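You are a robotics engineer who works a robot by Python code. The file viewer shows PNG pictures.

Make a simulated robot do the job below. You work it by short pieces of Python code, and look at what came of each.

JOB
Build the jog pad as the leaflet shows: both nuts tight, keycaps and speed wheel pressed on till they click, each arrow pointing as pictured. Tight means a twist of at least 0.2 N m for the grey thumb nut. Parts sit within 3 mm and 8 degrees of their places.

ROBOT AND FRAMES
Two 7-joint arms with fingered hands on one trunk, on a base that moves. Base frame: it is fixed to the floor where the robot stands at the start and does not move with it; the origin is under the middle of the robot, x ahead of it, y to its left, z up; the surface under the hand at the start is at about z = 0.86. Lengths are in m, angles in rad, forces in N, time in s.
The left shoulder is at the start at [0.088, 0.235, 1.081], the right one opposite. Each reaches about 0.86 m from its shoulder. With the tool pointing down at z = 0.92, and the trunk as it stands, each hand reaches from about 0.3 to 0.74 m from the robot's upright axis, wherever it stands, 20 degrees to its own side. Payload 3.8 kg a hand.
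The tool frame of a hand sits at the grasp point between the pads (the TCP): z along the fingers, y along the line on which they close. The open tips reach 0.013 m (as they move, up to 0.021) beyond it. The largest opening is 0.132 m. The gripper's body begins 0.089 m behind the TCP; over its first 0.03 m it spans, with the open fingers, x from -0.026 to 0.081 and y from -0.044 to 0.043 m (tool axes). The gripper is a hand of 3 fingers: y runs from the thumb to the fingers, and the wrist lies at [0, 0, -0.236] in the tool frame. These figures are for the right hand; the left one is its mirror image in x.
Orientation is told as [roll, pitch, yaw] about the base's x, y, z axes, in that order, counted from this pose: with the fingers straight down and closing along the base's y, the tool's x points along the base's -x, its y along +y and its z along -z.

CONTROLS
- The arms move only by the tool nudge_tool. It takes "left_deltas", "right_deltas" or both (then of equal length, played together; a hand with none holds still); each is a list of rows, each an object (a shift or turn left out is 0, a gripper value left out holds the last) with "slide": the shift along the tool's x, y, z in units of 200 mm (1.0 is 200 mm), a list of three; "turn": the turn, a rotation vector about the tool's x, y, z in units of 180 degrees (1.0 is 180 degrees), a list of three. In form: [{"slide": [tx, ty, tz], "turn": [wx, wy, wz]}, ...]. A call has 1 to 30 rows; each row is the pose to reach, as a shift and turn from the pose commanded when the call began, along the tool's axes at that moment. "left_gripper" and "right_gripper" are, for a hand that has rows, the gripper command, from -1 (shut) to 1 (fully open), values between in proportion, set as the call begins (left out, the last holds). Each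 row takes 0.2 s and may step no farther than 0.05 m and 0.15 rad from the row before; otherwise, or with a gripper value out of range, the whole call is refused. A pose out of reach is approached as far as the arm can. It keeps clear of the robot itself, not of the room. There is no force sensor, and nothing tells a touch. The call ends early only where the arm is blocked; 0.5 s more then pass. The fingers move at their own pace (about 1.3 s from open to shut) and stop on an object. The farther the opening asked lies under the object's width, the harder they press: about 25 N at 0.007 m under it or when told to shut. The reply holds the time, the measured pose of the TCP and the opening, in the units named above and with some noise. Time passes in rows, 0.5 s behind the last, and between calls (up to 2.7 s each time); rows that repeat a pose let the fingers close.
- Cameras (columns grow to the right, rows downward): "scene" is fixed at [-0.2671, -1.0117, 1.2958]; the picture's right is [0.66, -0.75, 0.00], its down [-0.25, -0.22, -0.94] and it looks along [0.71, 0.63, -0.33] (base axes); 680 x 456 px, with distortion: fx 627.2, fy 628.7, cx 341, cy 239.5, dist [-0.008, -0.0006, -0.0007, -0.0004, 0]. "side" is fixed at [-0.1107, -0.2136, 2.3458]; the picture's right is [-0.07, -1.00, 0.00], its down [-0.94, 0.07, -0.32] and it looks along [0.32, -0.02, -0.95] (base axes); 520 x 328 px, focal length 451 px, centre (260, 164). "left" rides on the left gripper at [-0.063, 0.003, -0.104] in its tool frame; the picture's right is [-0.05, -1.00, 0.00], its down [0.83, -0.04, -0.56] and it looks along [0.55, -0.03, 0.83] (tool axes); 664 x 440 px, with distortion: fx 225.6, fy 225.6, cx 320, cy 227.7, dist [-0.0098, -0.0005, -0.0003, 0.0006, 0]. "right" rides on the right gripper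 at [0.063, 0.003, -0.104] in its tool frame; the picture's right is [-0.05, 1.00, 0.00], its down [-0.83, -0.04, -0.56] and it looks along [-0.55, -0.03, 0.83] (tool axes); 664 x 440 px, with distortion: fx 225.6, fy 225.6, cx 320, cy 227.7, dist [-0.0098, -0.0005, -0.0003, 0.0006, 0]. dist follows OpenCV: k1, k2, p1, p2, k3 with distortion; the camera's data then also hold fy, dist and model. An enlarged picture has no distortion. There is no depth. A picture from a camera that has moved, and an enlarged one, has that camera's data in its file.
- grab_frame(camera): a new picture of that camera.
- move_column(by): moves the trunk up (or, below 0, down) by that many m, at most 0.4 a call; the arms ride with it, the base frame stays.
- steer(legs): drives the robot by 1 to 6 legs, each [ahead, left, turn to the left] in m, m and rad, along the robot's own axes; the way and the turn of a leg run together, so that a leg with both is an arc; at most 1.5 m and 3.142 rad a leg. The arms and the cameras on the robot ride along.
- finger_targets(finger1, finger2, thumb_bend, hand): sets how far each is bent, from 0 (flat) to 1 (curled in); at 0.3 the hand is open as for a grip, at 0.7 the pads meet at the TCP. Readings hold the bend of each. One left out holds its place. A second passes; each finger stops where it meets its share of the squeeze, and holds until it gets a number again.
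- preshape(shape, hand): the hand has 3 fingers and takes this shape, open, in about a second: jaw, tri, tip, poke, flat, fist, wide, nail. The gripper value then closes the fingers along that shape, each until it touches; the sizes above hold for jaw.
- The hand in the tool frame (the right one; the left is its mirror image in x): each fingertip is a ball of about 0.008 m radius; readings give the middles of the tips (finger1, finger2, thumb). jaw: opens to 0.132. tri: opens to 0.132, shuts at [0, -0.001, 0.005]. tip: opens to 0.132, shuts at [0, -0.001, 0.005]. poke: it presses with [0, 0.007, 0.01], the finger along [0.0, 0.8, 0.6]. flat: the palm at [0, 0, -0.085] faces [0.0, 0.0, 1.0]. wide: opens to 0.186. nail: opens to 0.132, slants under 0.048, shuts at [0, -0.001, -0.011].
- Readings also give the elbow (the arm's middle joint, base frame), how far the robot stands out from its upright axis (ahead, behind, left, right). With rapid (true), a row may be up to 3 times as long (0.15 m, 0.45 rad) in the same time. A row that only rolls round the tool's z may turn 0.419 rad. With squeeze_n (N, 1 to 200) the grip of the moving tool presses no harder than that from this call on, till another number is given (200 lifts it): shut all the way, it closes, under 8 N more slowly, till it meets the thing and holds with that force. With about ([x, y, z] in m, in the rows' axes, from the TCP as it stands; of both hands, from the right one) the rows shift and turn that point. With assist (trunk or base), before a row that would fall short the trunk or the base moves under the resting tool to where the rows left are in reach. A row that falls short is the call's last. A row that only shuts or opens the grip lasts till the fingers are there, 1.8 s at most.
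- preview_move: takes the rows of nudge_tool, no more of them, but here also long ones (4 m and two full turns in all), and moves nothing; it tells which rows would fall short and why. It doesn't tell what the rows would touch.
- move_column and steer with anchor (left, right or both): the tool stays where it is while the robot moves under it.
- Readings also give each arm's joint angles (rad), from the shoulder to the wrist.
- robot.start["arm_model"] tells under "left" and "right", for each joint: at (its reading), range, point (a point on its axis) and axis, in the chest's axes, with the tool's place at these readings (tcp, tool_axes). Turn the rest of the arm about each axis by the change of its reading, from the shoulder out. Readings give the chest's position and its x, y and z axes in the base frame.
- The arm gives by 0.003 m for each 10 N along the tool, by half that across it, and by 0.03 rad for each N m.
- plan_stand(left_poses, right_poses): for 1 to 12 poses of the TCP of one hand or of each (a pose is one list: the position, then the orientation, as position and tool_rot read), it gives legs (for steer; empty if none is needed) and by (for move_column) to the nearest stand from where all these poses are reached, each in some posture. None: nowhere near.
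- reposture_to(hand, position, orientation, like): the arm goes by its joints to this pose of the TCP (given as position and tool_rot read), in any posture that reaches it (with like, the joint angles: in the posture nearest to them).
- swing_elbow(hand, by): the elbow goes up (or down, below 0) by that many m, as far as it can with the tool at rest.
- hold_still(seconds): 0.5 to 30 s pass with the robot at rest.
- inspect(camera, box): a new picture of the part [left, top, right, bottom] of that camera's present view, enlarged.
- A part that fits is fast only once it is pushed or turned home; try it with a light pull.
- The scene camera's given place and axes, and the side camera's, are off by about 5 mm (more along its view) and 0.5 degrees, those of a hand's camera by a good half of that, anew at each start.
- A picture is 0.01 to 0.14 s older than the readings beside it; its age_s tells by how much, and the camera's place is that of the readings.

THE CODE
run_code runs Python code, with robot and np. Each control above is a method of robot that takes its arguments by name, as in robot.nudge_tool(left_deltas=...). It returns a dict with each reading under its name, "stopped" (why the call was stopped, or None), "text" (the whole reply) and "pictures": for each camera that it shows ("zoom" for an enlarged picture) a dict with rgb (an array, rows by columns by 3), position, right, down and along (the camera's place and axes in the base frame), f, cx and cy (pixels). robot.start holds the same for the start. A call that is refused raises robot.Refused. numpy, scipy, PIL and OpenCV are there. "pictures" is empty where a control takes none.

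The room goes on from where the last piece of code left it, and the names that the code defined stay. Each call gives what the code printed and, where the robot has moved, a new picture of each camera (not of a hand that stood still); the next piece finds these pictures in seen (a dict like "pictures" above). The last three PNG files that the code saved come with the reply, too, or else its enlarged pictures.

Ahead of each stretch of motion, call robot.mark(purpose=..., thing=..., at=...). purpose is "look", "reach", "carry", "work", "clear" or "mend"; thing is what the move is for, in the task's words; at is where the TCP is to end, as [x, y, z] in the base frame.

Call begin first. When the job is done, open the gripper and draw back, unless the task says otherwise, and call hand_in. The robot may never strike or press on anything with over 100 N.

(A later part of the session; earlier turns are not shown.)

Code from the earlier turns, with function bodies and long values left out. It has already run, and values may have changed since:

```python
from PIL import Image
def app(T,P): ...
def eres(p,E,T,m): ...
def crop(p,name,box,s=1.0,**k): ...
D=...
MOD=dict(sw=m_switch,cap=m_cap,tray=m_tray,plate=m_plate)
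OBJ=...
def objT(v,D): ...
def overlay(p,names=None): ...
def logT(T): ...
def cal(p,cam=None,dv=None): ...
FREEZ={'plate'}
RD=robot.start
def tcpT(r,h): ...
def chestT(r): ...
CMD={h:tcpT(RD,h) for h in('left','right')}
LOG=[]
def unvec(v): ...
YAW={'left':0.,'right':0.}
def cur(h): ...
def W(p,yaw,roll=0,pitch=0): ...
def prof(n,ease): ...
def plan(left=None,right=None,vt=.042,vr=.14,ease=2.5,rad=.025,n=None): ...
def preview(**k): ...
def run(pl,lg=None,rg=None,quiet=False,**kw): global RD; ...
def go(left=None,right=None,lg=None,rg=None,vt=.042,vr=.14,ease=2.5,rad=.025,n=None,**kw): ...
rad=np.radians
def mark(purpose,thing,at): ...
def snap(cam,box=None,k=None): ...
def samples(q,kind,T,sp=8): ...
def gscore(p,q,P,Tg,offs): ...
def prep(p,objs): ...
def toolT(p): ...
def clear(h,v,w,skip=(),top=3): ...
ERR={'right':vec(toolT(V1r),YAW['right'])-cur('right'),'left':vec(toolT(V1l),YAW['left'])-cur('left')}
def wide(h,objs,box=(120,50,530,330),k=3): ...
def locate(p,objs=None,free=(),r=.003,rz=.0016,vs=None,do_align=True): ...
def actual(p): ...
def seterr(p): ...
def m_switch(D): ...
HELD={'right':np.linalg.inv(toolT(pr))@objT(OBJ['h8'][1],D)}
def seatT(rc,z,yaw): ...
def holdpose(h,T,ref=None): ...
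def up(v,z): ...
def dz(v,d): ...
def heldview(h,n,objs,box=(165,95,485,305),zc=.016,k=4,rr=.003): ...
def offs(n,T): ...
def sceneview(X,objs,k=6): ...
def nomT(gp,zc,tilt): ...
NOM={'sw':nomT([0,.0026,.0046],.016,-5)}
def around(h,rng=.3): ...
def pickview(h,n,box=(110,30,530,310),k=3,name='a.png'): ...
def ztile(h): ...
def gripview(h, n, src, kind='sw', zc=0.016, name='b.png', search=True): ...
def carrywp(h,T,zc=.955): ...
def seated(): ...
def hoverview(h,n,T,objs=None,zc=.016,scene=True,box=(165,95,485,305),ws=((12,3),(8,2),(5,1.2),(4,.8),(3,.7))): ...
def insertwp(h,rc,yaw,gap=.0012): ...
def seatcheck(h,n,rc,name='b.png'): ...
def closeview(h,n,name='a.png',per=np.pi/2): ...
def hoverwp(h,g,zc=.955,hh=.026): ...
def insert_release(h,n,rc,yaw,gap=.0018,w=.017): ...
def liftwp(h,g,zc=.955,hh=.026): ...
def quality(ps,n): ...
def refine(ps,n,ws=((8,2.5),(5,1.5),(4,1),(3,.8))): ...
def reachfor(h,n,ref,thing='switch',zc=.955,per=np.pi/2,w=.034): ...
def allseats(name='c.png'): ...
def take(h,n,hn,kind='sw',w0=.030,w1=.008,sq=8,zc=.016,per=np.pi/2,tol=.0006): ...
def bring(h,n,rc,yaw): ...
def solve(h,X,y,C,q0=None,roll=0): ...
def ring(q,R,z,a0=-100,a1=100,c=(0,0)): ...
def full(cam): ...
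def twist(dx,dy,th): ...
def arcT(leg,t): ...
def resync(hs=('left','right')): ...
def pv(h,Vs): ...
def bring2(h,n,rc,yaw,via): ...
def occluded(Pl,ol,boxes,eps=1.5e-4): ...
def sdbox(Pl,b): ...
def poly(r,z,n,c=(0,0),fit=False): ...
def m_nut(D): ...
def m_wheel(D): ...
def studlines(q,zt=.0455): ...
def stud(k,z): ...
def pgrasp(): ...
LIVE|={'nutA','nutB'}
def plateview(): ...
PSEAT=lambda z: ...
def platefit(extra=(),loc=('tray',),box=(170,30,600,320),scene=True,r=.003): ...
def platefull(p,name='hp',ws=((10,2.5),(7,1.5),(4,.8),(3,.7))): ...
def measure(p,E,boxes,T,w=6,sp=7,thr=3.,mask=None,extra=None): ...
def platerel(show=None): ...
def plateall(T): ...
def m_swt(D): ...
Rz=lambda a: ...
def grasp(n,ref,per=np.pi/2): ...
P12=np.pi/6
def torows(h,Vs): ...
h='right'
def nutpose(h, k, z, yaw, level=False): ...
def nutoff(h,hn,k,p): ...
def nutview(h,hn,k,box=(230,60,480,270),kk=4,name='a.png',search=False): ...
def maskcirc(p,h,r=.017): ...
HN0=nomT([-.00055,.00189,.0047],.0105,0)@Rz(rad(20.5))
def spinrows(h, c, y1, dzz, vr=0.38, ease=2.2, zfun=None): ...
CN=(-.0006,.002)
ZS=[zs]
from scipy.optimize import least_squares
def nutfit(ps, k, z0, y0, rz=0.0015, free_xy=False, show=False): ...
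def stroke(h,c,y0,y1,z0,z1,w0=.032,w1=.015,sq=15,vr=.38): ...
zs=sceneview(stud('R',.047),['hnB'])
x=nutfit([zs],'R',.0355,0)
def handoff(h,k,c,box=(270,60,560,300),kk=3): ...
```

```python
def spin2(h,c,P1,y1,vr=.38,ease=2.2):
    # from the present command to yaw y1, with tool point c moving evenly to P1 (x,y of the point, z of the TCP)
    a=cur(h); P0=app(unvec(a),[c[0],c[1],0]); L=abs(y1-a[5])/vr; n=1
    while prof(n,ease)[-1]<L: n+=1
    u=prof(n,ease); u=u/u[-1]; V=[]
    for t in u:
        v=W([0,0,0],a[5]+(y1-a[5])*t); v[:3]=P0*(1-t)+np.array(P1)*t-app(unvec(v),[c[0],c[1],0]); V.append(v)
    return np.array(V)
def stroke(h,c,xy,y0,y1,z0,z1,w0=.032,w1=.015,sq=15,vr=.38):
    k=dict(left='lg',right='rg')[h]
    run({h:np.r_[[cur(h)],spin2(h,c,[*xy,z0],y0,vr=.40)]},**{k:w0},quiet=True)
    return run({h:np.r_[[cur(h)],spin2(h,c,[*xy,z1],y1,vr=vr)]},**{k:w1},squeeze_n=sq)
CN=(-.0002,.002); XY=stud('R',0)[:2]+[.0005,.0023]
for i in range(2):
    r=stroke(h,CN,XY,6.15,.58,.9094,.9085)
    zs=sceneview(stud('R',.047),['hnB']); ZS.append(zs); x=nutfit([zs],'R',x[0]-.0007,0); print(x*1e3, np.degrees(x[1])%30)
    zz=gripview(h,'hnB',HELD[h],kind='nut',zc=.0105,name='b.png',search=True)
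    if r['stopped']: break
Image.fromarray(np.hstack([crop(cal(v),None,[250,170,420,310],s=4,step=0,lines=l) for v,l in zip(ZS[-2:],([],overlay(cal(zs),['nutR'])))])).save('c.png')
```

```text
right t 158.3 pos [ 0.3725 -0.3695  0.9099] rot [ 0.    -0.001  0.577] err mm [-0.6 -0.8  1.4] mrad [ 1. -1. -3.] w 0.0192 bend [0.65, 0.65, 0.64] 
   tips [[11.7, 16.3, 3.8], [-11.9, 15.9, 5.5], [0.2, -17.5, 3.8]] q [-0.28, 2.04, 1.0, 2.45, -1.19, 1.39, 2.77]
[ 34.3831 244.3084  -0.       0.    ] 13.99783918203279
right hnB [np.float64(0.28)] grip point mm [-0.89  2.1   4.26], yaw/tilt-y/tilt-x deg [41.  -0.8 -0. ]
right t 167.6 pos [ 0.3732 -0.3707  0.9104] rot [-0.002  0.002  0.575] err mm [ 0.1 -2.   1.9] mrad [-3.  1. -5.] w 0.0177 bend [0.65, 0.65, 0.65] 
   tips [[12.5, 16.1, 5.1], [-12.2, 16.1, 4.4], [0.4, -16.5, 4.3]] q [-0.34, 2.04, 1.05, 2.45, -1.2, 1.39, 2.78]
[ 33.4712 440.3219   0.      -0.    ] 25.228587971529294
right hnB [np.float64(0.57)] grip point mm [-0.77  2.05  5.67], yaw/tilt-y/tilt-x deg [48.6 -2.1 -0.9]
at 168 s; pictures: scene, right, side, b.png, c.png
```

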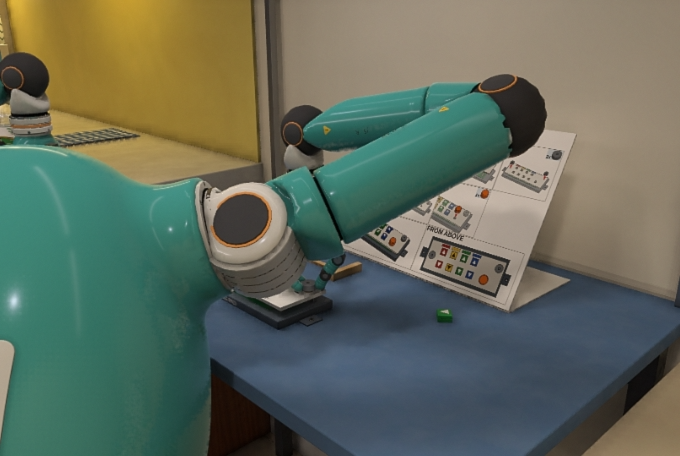

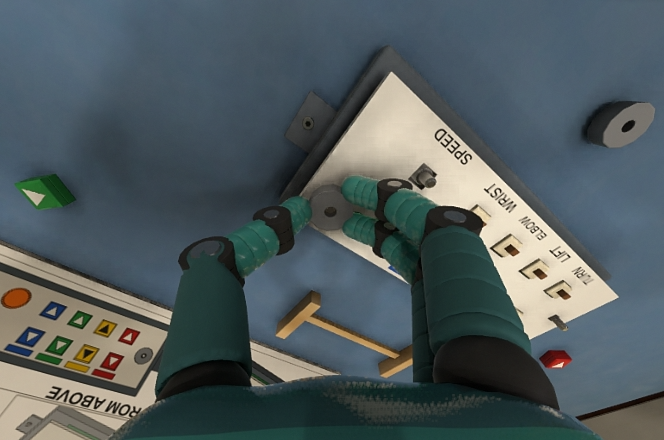

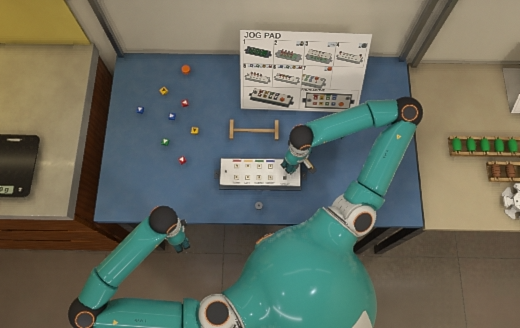

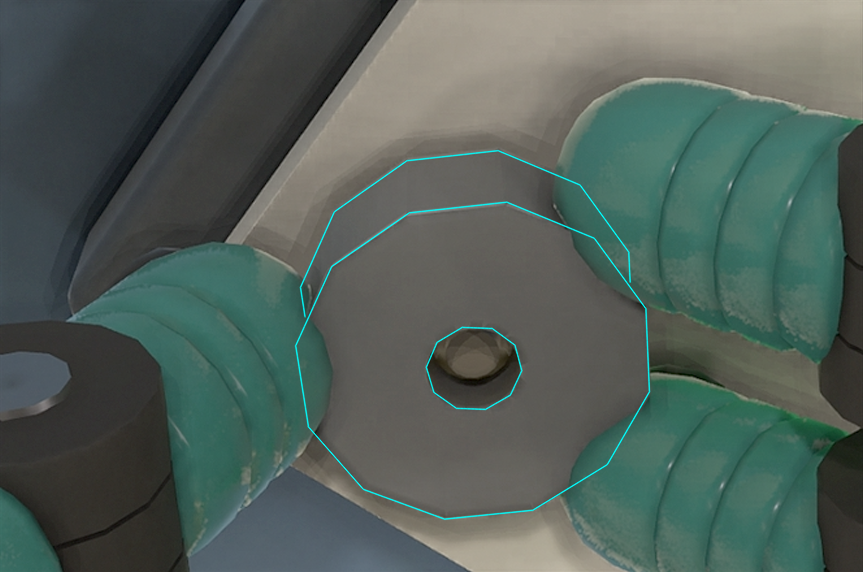

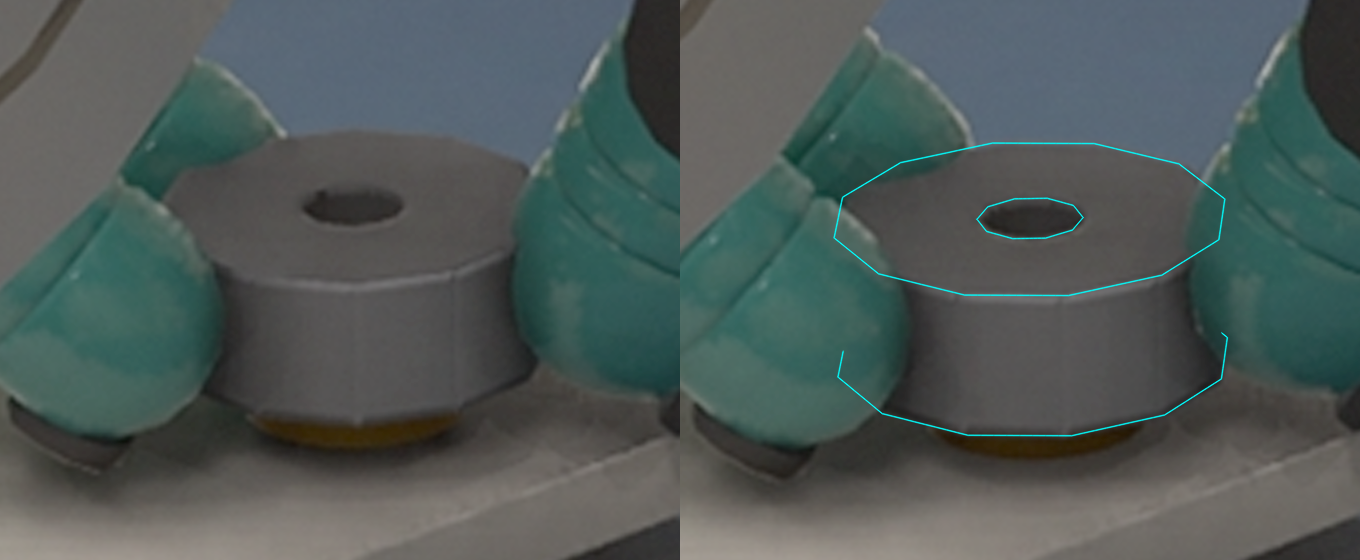

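```python
def spin3(h,c,P1,ys):
    # turn through the listed yaws about tool point c, which moves evenly to P1
    a=cur(h); P0=app(unvec(a),[c[0],c[1],0]); V=[]
    for y in ys:
        t=(y-a[5])/(ys[-1]-a[5]); v=W([0,0,0],y); v[:3]=P0*(1-t)+np.array(P1)*t-app(unvec(v),[c[0],c[1],0]); V.append(v)
    return np.array(V)
run({h:np.r_[[cur(h)],spin2(h,CN,[*XY,.9093],6.15,vr=.40)]},rg=.032,quiet=True)
st=np.array([.13,.28]+[.38]*10+[.32,.27,.22,.18,.15,.12,.07]); ys=6.15-np.cumsum(st); print(ys[-1])
r=run({h:np.r_[[cur(h)],spin3(h,CN,[*XY,.9085],ys)]},rg=.012,squeeze_n=25)
zs=sceneview(stud('R',.047),['hnB']); ZS.append(zs); x=nutfit([zs],'R',x[0]-.0007,0); print(x*1e3, np.degrees(x[1])%30)
zz=gripview(h,'hnB',HELD[h],kind='nut',zc=.0105,name='b.png',search=True)
Image.fromarray(np.hstack([crop(cal(v),None,[250,170,420,310],s=4,step=0,lines=l) for v,l in zip(ZS[-2:],([],[]))])).save('c.png')
```

```text
0.6100000000000012
right t 177.5 pos [ 0.3701 -0.3726  0.9081] rot [-0.002  0.005  0.614] err mm [-3.1 -4.  -0.4] mrad [-5.  3.  4.] w 0.0172 bend [0.71, 0.64, 0.65] 
   tips [[11.8, 7.6, 2.5], [-12.1, 18.2, 4.9], [0.6, -14.6, 3.5]] q [-0.09, 2.05, 0.82, 2.47, -1.16, 1.37, 2.72]
[ 32.8041 183.8014   0.      -0.    ] 10.531046704336118
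right hnB [np.float64(0.7)] grip point mm [-2.46  1.18  3.37], yaw/tilt-y/tilt-x deg [ 54.2 -11.6 -16.3]
at 178 s; pictures: scene, right, side, b.png, c.png
```

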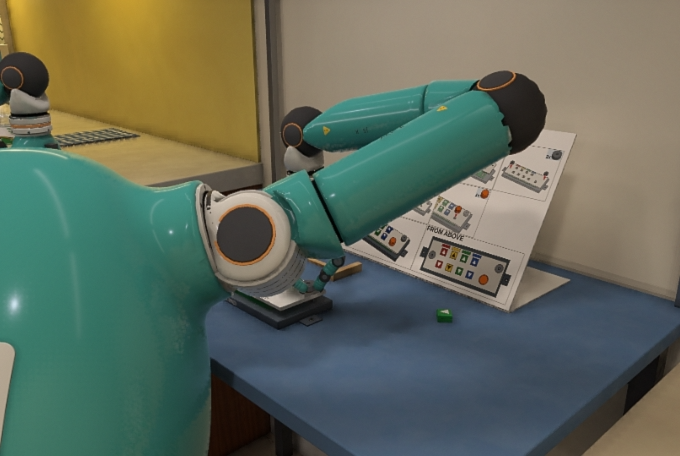

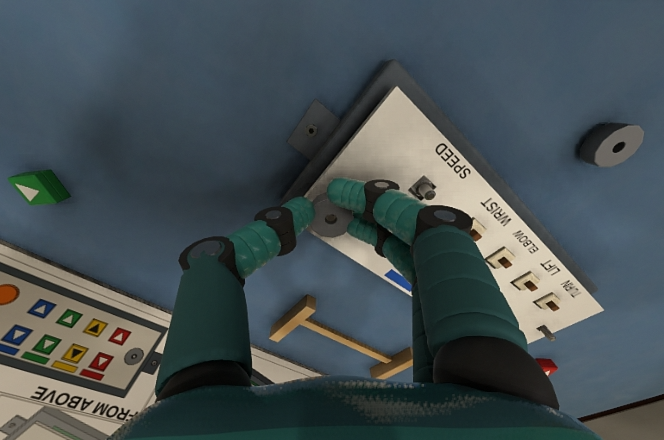

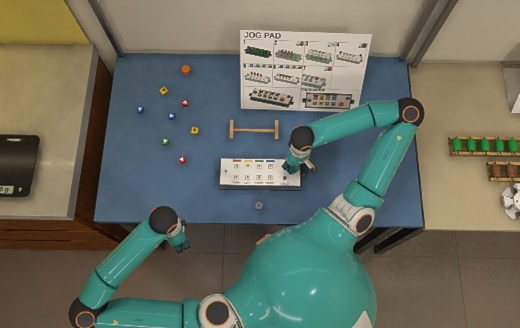

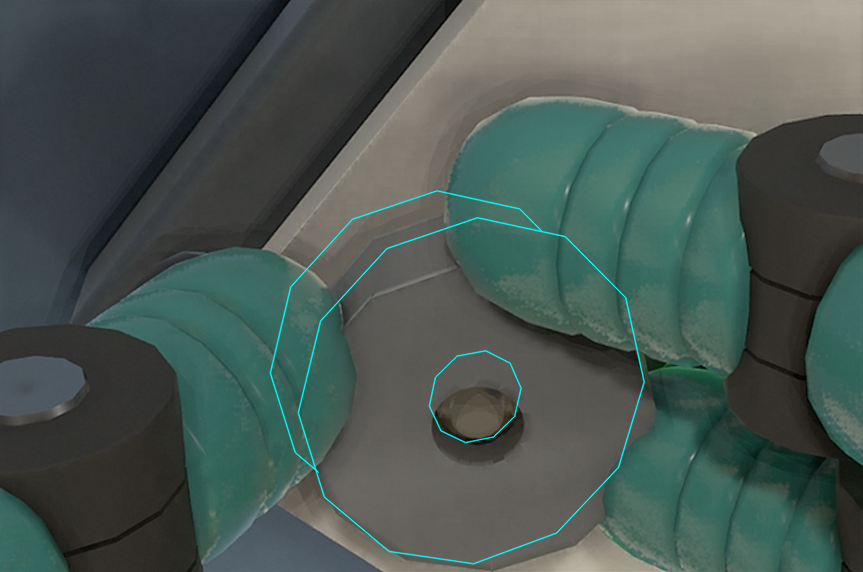

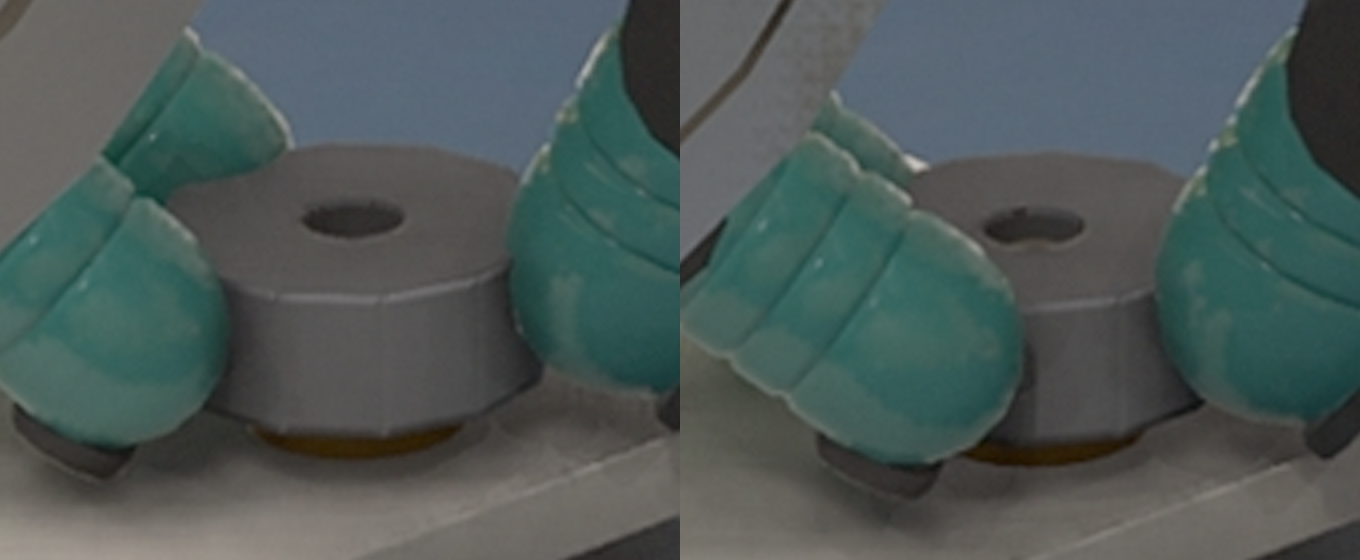

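```python
HELD[h]=HN0.copy()
def lag(h,n=12):
    E=[]
    for i in range(n):
        r=robot.grab_frame(camera='side'); 
        if h+'_position' not in r: return None
        e=logT(np.linalg.inv(CMD[h])@tcpT(r,h)); E.append(np.r_[e,r[h+'_joint angles'][6]])
    E=np.array(E); return E.mean(0),E.std(0)
print(lag(h,4))
p,d=handoff(h,'R',(0,.002)); A1=actual(p)
zz=snap(h,ztile(h)); prep(zz,['nutR']); zz['dv']=p['dv'].copy()
x=nutfit([zz,zs],'R',.0328,0,rz=.0006,free_xy=True); print(x*1e3,np.degrees(x[1])%30); X1=x.copy()
crop(cal(zz),'b.png',[0,0,664,440],s=1.3,step=0,lines=overlay(cal(zz),['nutR']))
for l in LOG[-6:]: print(l['t'],l['right_position'],l['right_tool_rot'],l['right_gripper_width'],l['right_joint angles'])
```

```text
None
right actual [ 0.3693 -0.3738  0.909  -0.005   0.0081  0.6169] err [-3.9 -5.2  0.5 -5.   8.1  6.9] dv [ 0.   0.4 -0.5  0.3  0.5 -3.9]
grip centre off axis mm [-3.58 -3.08] ball height 42.61
[ 32.804  156.3753   0.1864  -0.0811] 8.959641886483825
153.5 [0.3716, -0.3691, 0.9094] [-0.002, -0.003, -0.126] 0.0333 [-0.461, 2.03, 1.178, 2.452, -1.21, 1.41, -2.794]
158.3 [0.3725, -0.3695, 0.9099] [0.0, -0.001, 0.577] 0.0192 [-0.278, 2.04, 1.0, 2.454, -1.189, 1.391, 2.772]
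162.9 [0.3714, -0.3685, 0.9097] [0.007, 0.0, -0.131] 0.0314 [-0.367, 2.025, 1.101, 2.456, -1.192, 1.407, -2.798]
167.6 [0.3732, -0.3707, 0.9104] [-0.002, 0.002, 0.575] 0.0177 [-0.342, 2.042, 1.051, 2.449, -1.197, 1.393, 2.775]
172.3 [0.3722, -0.3704, 0.9087] [0.004, 0.0, -0.132] 0.0316 [-0.349, 2.028, 1.072, 2.456, -1.196, 1.398, -2.8]
177.5 [0.3701, -0.3726, 0.9081] [-0.002, 0.005, 0.614] 0.0172 [-0.094, 2.049, 0.82, 2.466, -1.161, 1.37, 2.724]
at 178 s; pictures: b.png
```

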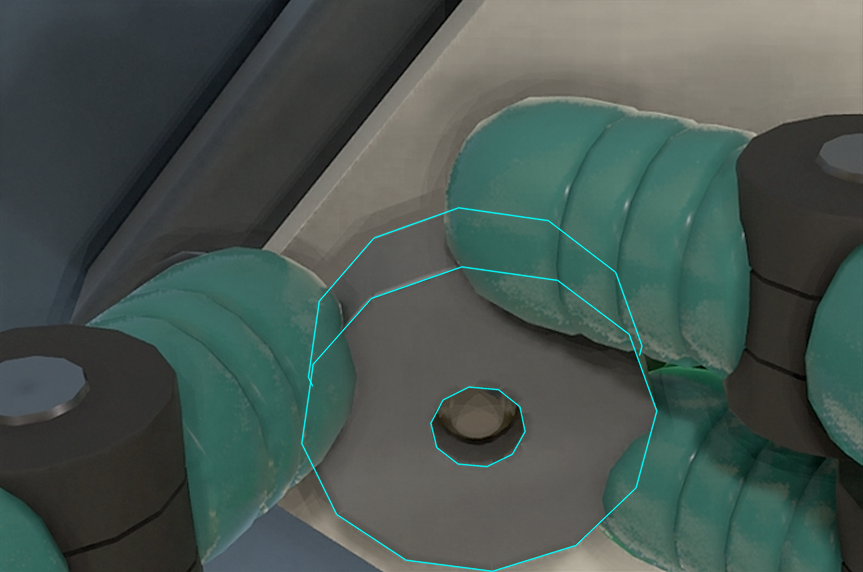

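```python
r=go(right=[cur(h)],rg=.034,n=1)
p,d=handoff(h,'R',(0,.002)); A2=actual(p); print('spring back',((A2-A1)*1e3).round(1))
zz=snap(h,ztile(h)); prep(zz,['nutR']); zz['dv']=p['dv'].copy(); zs=sceneview(stud('R',.047),['nutR'])
x=nutfit([zz,zs],'R',.0328,X1[1],rz=.0006,free_xy=True); print(x*1e3,np.degrees(x[1])%30); X2=x.copy()
crop(cal(zz),'b.png',[0,0,664,440],s=1.3,step=0,lines=overlay(cal(zz),['nutR']))
crop(cal(zs),'c.png',[220,150,460,335],s=4,step=0)
```

```text
right t 179.0 pos [ 0.3745 -0.3694  0.9097] rot [-0.001 -0.002  0.611] err mm [ 1.3 -0.8  1.2] mrad [ 0. -2.  1.] w 0.0364 bend [0.59, 0.59, 0.59] 
   tips [[12.6, 25.3, 5.4], [-12.1, 25.2, 5.7], [-0.2, -26.3, 3.7]] q [-0.09, 2.05, 0.82, 2.46, -1.16, 1.37, 2.73]
right actual [ 0.3733 -0.3707  0.9099 -0.003  -0.0009  0.611 ] err [ 0.1 -2.   1.4 -3.  -0.9  1. ] dv [-0.2 -0.4 -0.3  1.  -0.3 -1.4]
grip centre off axis mm [0.48 0.13] ball height 43.57
spring back [ 4.   3.2  1.   2.  -9.  -5.9]
[ 33.0114 161.8908   0.2568  -0.1463] 9.275662051671672
at 179 s; pictures: scene, right, side, b.png, c.png
```

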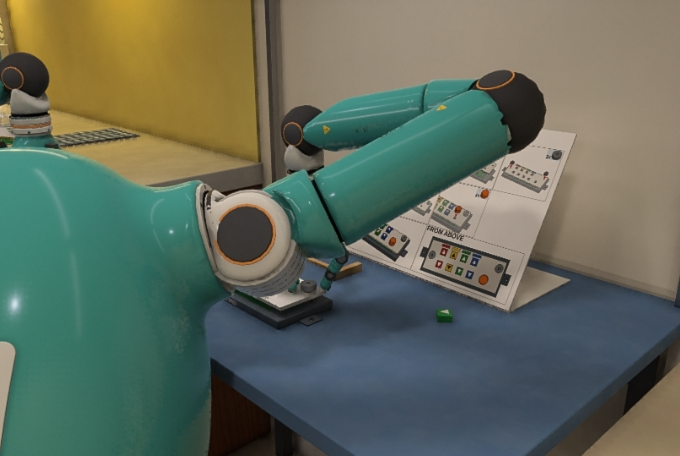

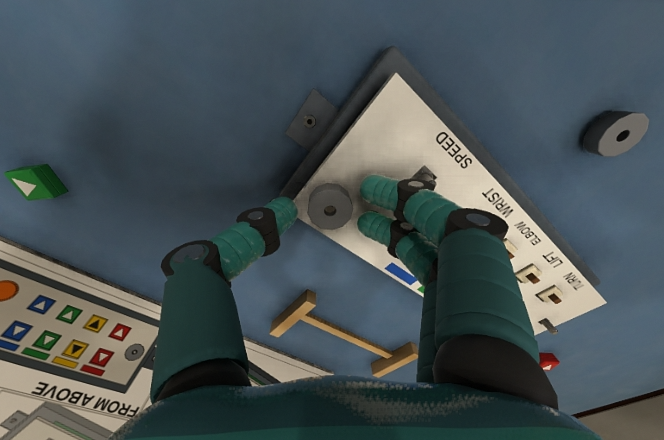

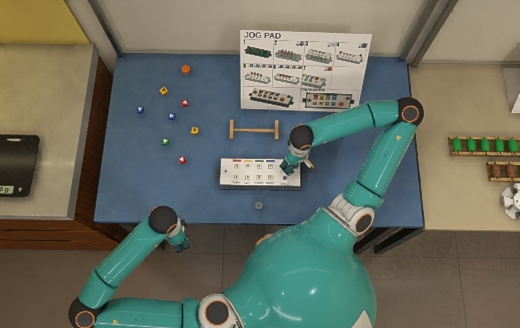

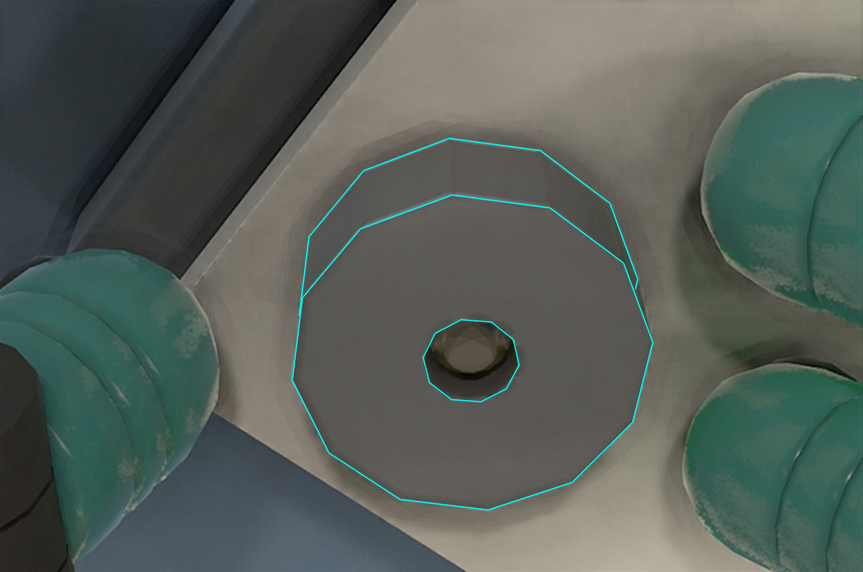

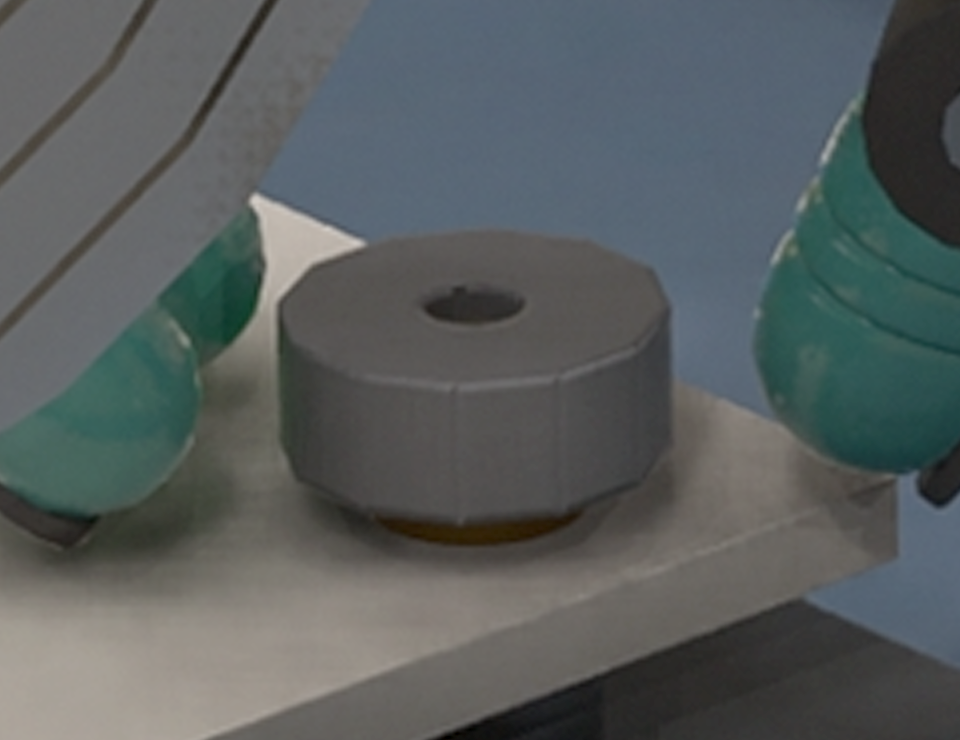

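```python
XY2=XY-[.0004,.0001]
run({h:spin2(h,CN,[*XY2,.9086],1.05,vr=.25,ease=1.5)},quiet=True)
ys=1.05-np.cumsum([0,0,.06,.1,.1,.08,.06]); V=spin3(h,CN,[*XY2,.9086],ys)
r=run({h:V},rg=.012,squeeze_n=30)
p,d=handoff(h,'R',(0,.002)); A3=actual(p)
zz=snap(h,ztile(h)); prep(zz,['nutR']); zz['dv']=p['dv'].copy(); zs=sceneview(stud('R',.047),['nutR'])
x=nutfit([zz,zs],'R',.0329,X2[1],rz=.0006,free_xy=True); print(x*1e3,np.degrees(x[1])%30); X3=x.copy()
crop(cal(zz),'b.png',[0,0,664,440],s=1.3,step=0,lines=overlay(cal(zz),['nutR']))
crop(cal(zs),'c.png',[220,150,460,335],s=4,step=0)
```

```text
right t 182.5 pos [ 0.3709 -0.3716  0.908 ] rot [0.002 0.004 0.653] err mm [-1.9 -2.9 -0.6] mrad [-1.  4.  3.] w 0.0185 bend [0.69, 0.65, 0.64] 
   tips [[12.1, 12.8, 2.5], [-12.2, 16.9, 4.6], [0.0, -16.3, 3.2]] q [-0.06, 2.05, 0.79, 2.46, -1.16, 1.37, 2.68]
right actual [ 0.3708 -0.3729  0.9099  0.      0.0081  0.6542] err [-2.1 -4.2  1.3  0.   8.1  4.2] dv [-0.7 -1.1 -0.7  1.4  0.9 -3. ]
grip centre off axis mm [-2.17 -2.19] ball height 43.55
[ 32.7134 129.7176   0.4502  -0.018 ] 7.432272199659073
at 183 s; pictures: scene, right, side, b.png, c.png
```

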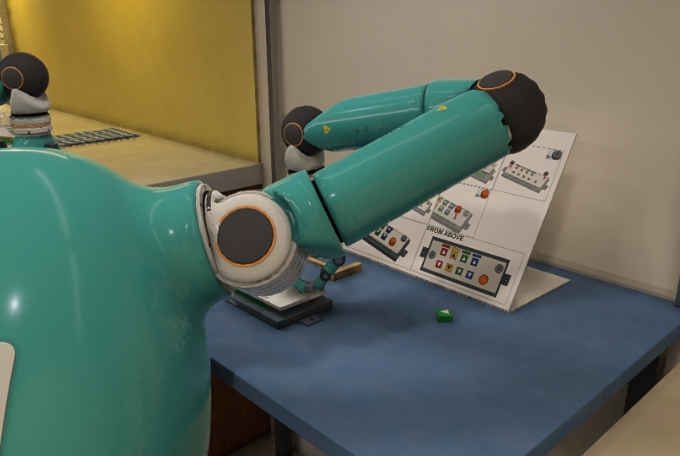

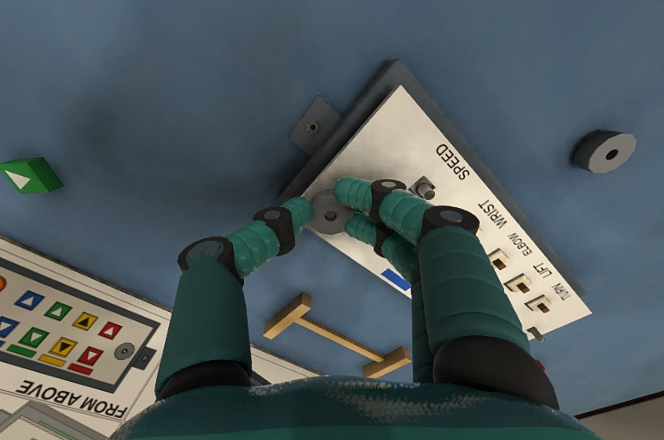

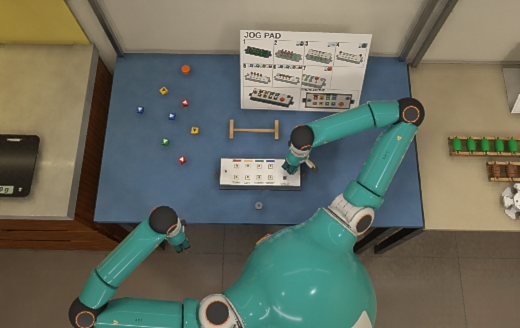

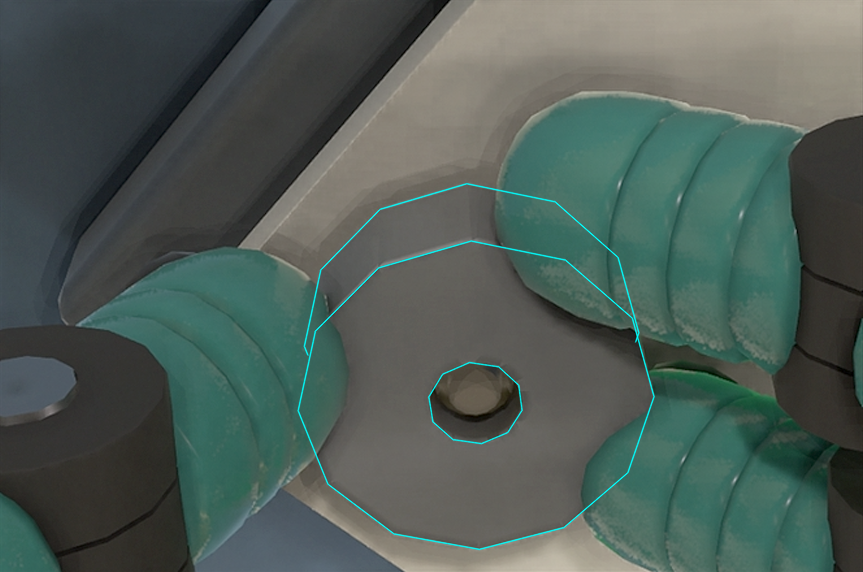

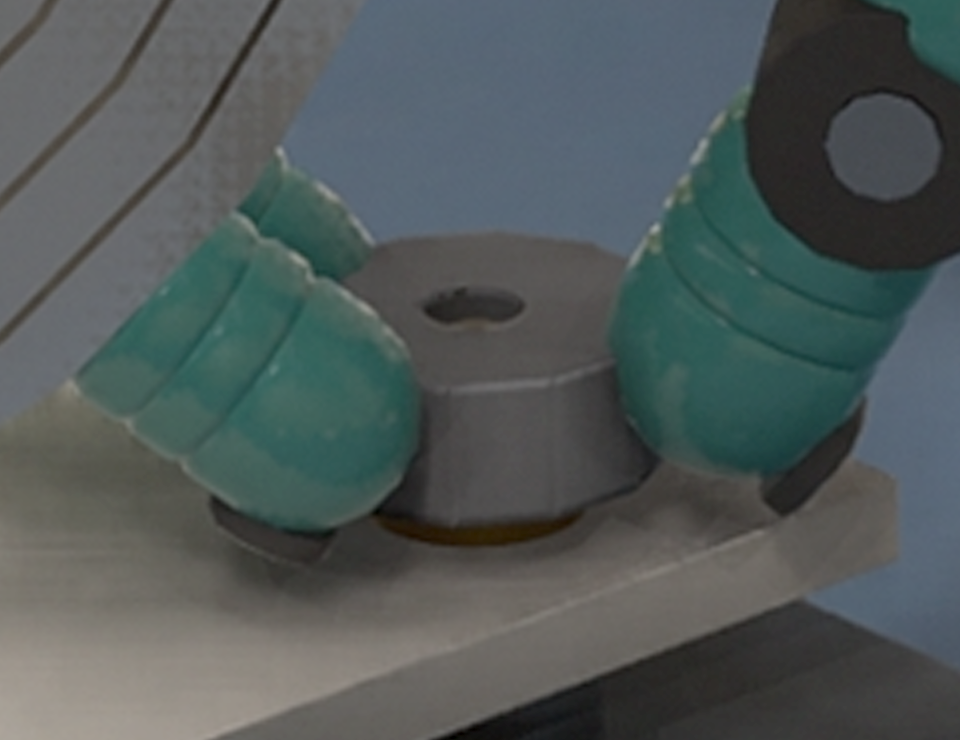

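```python
NOM['cap']=nomT([0,0,.0045],.0100,-1.8)
LIVE.add('nutR'); FREEZ.add('nutR')
g=grasp('gr2',.66); c0=cur(h); print(g)
wp=[dz(c0,.034),up(g,.9426),dz(g,.036)]
pl=plan(right=wp,ease=3,rad=.02); pl['right']=np.r_[[c0,c0],pl['right']]; print(np.round(pl['right'],3))
pv(h,pl['right'])
mark('clear','grey thumb nut',wp[-1])
r=run(pl,rg=.036)
zs=sceneview(stud('R',.047),['nutR']); x=nutfit([zs],'R',.0329,X3[1],rz=.0006); print(x*1e3,np.degrees(x[1])%30)
crop(cal(zs),'c.png',[220,150,460,335],s=3,step=0)
p=pickview('right','gr2',box=(130,40,520,320))
```

```text
[ 0.4851 -0.5505  0.8759  0.0314  0.      0.6626]
[[ 0.373 -0.369  0.909  0.     0.     0.65 ]
 [ 0.373 -0.369  0.909  0.     0.     0.65 ]
 [ 0.373 -0.369  0.919  0.     0.     0.65 ]
 [ 0.377 -0.376  0.941  0.001  0.     0.651]
 [ 0.397 -0.408  0.943  0.007  0.     0.653]
 [ 0.419 -0.443  0.943  0.013  0.     0.655]
 [ 0.44  -0.477  0.943  0.019  0.     0.658]
 [ 0.461 -0.512  0.943  0.025  0.     0.66 ]
 [ 0.481 -0.543  0.941  0.03   0.     0.662]
 [ 0.485 -0.551  0.921  0.031  0.     0.663]
 [ 0.485 -0.551  0.912  0.031  0.     0.663]]
every row is in reach
right t 186.0 pos [ 0.4842 -0.5529  0.9123] rot [0.032 0.002 0.662] err mm [-0.9 -2.4  0.4] mrad [-1.  2. -1.] w 0.0362 bend [0.59, 0.59, 0.59] 
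   tips [[11.4, 26.5, 4.9], [-11.5, 25.7, 5.1], [0.4, -26.7, 3.9]] q [-0.51, 1.44, 1.23, 2.14, -1.37, 1.78, 1.91]
Traceback (most recent call last):
  File "code104", line 9, in <module>
    zs=sceneview(stud('R',.047),['nutR']); x=nutfit([zs],'R',.0329,X3[1],rz=.0006); print(x*1e3,np.degrees(x[1])%30)
                                             ~~~~~~^^^^^^^^^^^^^^^^^^^^^^^^^^^^^^^
  File "code97", line 14, in nutfit
    x=least_squares(f,x,loss='cauchy',f_scale=.6,x_scale=[1e-4,.01,1e-4,1e-4]).x
      ~~~~~~~~~~~~~^^^^^^^^^^^^^^^^^^^^^^^^^^^^^^^^^^^^^^^^^^^^^^^^^^^^^^^^^^^
  File "code97", line 13, in <lambda>
    f=lambda x:np.r_[np.concatenate([eres(q,E,TT_(x),m)*np.clip(m['g']/12,.1,1)**.5 for q,m in ms]),x[2:]/(.0002 if free_xy else 1e-6)]
                     ~~~~~~~~~~~~~~^^^^^^^^^^^^^^^^^^^^^^^^^^^^^^^^^^^^^^^^^^^^^^^^^^^^^^^^^^^^^^^^
ValueError: need at least one array to concatenate
at 186 s; pictures: scene, right, side, 739_zoom.png
```

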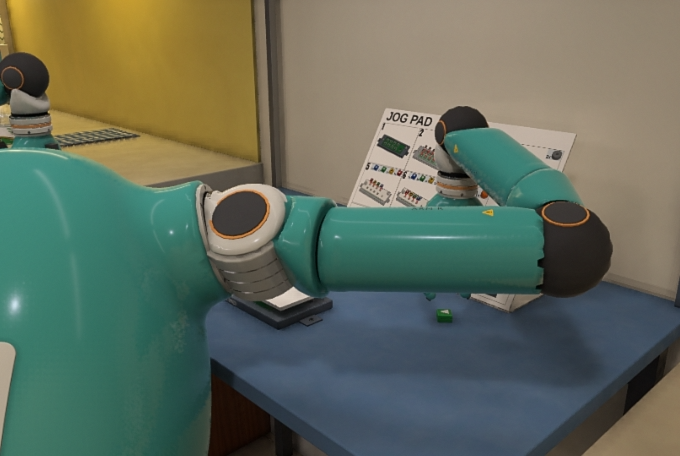

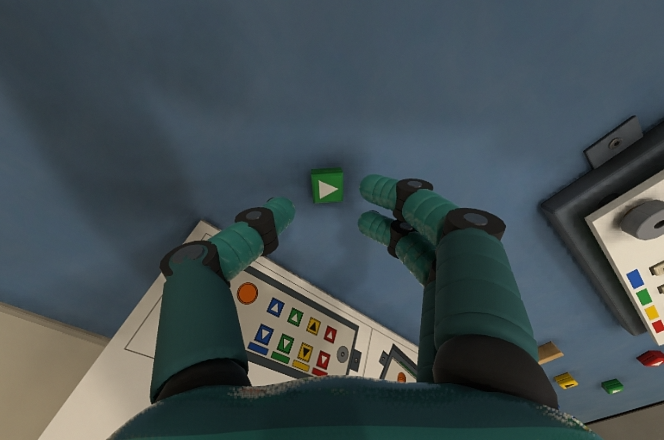

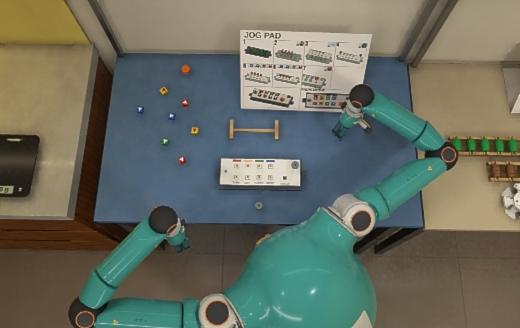

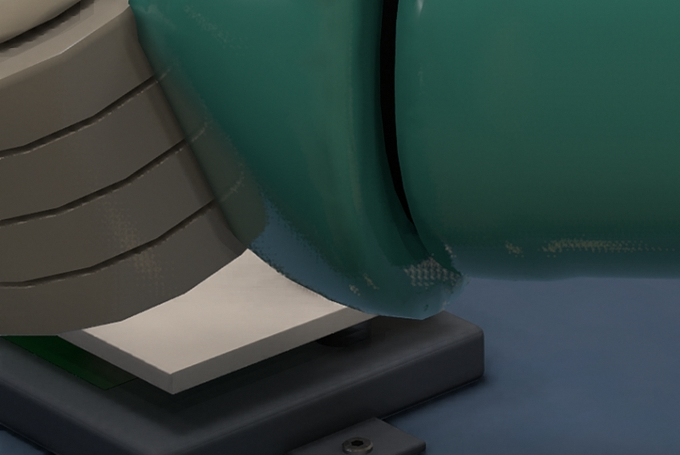

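```python
OBJ['nutR']=['nut',np.array([*stud('R',0)[:2],.0328,X3[1]])]
h='left'; C=chestT(RD); print(cur(h),RD['chest position'])
for y in (1.5,2,2.5,3,3.4):
    q,e=solve('left',[.248,-.237,.877],y,C); q2,e2=solve('left',stud('L',.048),y,C)
    print(y,np.round(q,2),round(e,4),'| stud',np.round(q2,2),round(e2,4))
for ref in (1.9,2.4,2.9):
    g=grasp('nutA',ref,P12); print(g,clear(h,g,.034))
    pv(h,[up(g,.95),g,up(g,.95),W(stud('L',.08),3.4),W(stud('L',.048),3.4),W(stud('L',.048),1.5),W(stud('L',.048),-.3),W(stud('L',.048),-2.1)])
```

```text
[0.1468 0.016  0.9793 0.002  0.003  1.932 ] [0.0033, -0.3113, 1.0664]
1.5 [ 2.1   0.4  -1.22  2.05 -1.48  1.62  1.4 ] 0.0001 | stud [ 2.08  0.51 -1.16  1.61 -1.5   1.72  0.87] 0.0001
2 [ 2.14  0.41 -1.26  2.05 -1.46  1.58  1.9 ] 0.0001 | stud [ 2.11  0.52 -1.2   1.61 -1.47  1.69  1.37] 0.0001
2.5 [ 2.17  0.43 -1.29  2.05 -1.44  1.53  2.39] 0.0001 | stud [ 2.13  0.53 -1.23  1.61 -1.45  1.66  1.86] 0.0001
3 [ 2.21  0.44 -1.32  2.05 -1.42  1.49  2.89] 0.0001 | stud [ 2.16  0.54 -1.27  1.61 -1.42  1.62  2.36] 0.0001
3.4 [ 2.91  0.38 -1.96  2.04 -0.85  0.77  2.93] 0.0002 | stud [ 2.18  0.55 -1.3   1.61 -1.4   1.6   2.75] 0.0001
[ 0.2495 -0.2359  0.8769  0.      0.      2.1382] [(0.9, 'table'), (5.6, 'nutA/F'), (22.9, 'plate/T')]
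every row is in reach
[ 0.2495 -0.2359  0.8769  0.      0.      2.1382] [(0.9, 'table'), (5.6, 'nutA/F'), (22.9, 'plate/T')]
every row is in reach
[ 0.2488 -0.2353  0.8769  0.      0.      2.6618] [(0.9, 'table'), (5.6, 'nutA/F'), (40.5, 'plate/T')]
every row is in reach
at 186 s; pictures: scene, side
```

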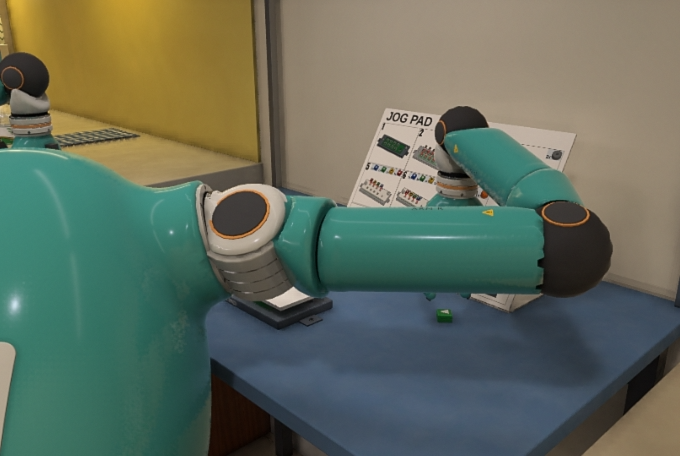

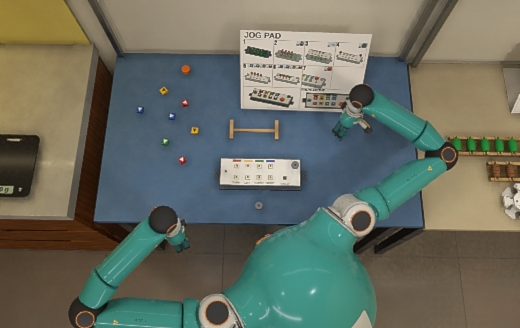

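```python
n='nutA'; g=grasp(n,2.2,P12); c0=cur(h); ERR[h][3:]=0
wp=[up(g-ERR[h]*.7,.95),dz(g-ERR[h]*.7,.028)]
r=preview(left=wp,ease=3,rad=.04)
if 'every row' in r['text']:
    mark('reach','grey thumb nut',g); go(left=wp,lg=.036,ease=3,rad=.04)
    p=pickview(h,n,box=(130,40,520,320))
```

```text
{'left': 10} every row is in reach
left fingertips at the last pose, as now bent (base frame): [[0.228, -0.235, 0.899], [0.242, -0.255, 0.899], [0.267, -0.225, 0.9]]
left t 188.5 pos [ 0.2502 -0.2349  0.9042] rot [ 0.002 -0.001  2.139] err mm [ 0.1 -1.4  0.2] mrad [-0.  2.  1.] w 0.0367 bend [0.59, 0.59, 0.59] 
   tips [[-11.8, 26.0, 4.4], [11.9, 26.2, 5.7], [0.2, -26.5, 4.3]] q [2.21, 0.44, -1.25, 2.02, -1.38, 1.56, 2.01]
left actual [ 0.2502 -0.2364  0.9046  0.0048 -0.0015  2.1429] err [ 0.1 -2.9  0.6  4.8 -1.5  4.7] dv [ 0.1  1.2  1.6 -2.8 -0.  -2.8]
  fit nutA (92, 92, np.float64(0.33)) align (array([ 0.0014, -0.0018, -0.0008]), np.float64(2.218258393125537))
  moved [-0.3  0.2  0.  -1.2]
at 188 s; pictures: scene, left, side, a.png
```

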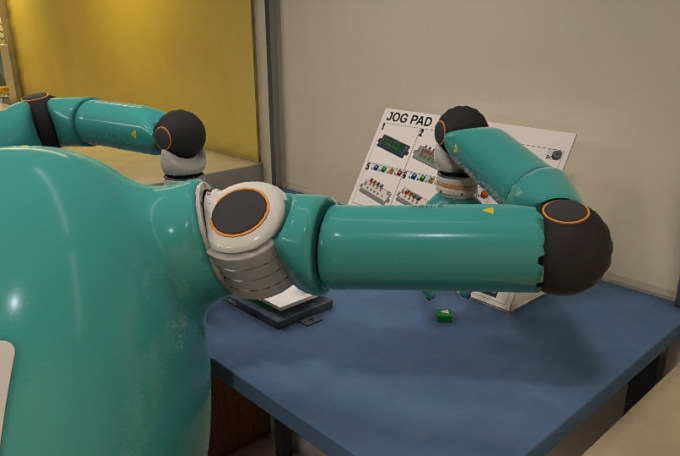

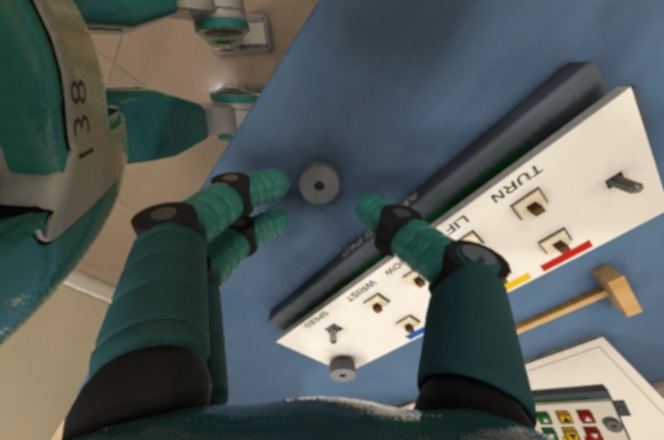

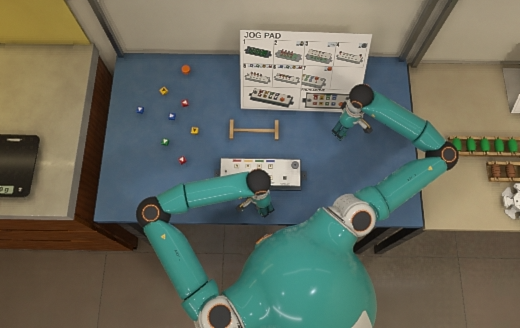

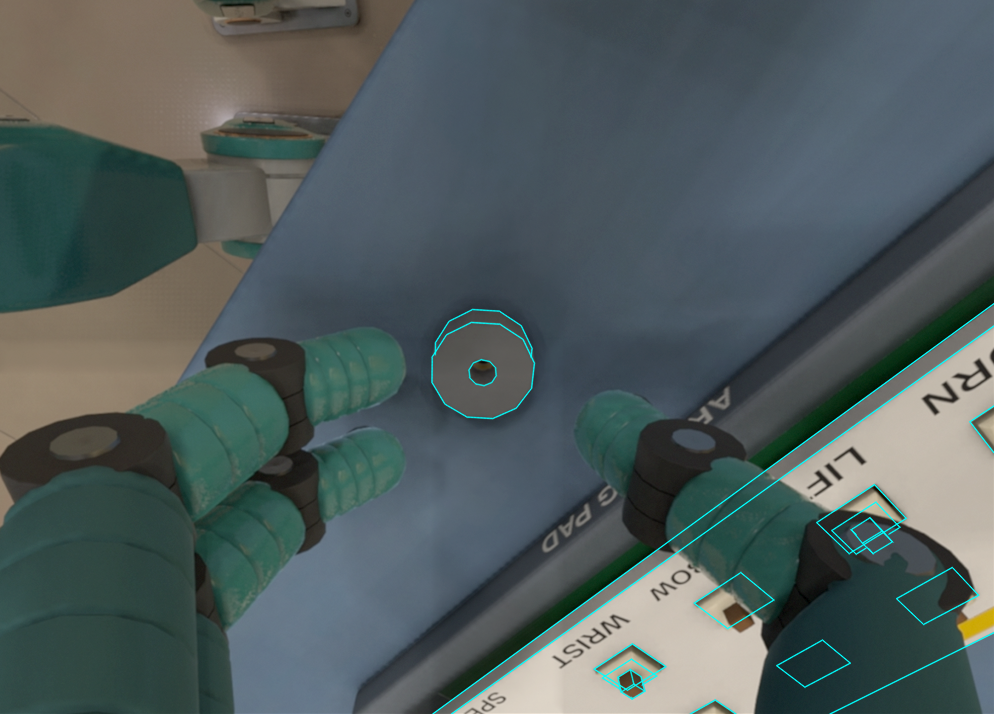

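```python
g=grasp(n,YAW[h],P12); ERR[h][3:]*=.3
go(left=[g-ERR[h]*.8],vt=.008,ease=2)
zz,g,d=closeview(h,n,per=P12)
if np.abs(d[:3]).max()<.0011:
    go(left=[cur(h)],lg=.015,n=1,squeeze_n=15); LIVE.discard(n)
    zz=gripview(h,'hnA',NOM['nut'],kind='nut',zc=.0105,name='b.png')
```

```text
left t 189.9 pos [ 0.25   -0.2358  0.875 ] rot [ 0.004 -0.001  2.139] err mm [ 0.7 -2.2 -1. ] mrad [-2.  5.  3.] w 0.0367 bend [0.59, 0.59, 0.59] 
   tips [[-11.8, 26.0, 4.4], [11.9, 26.2, 5.7], [0.2, -26.5, 4.3]] q [2.16, 0.43, -1.3, 2.04, -1.44, 1.53, 2.02]
left actual [ 0.2496 -0.2371  0.8763  0.003  -0.0036  2.1432] err [ 0.3 -3.5  0.3  4.3 -3.9  7.2] dv [ 0.9  0.1  1.3 -1.5  1.3  0.1]
left to grasp, tool axes mm/mrad [-1.5 -0.3 -0.5  3.1  3.5  6.2]
at 190 s; pictures: scene, left, side, a.png
```

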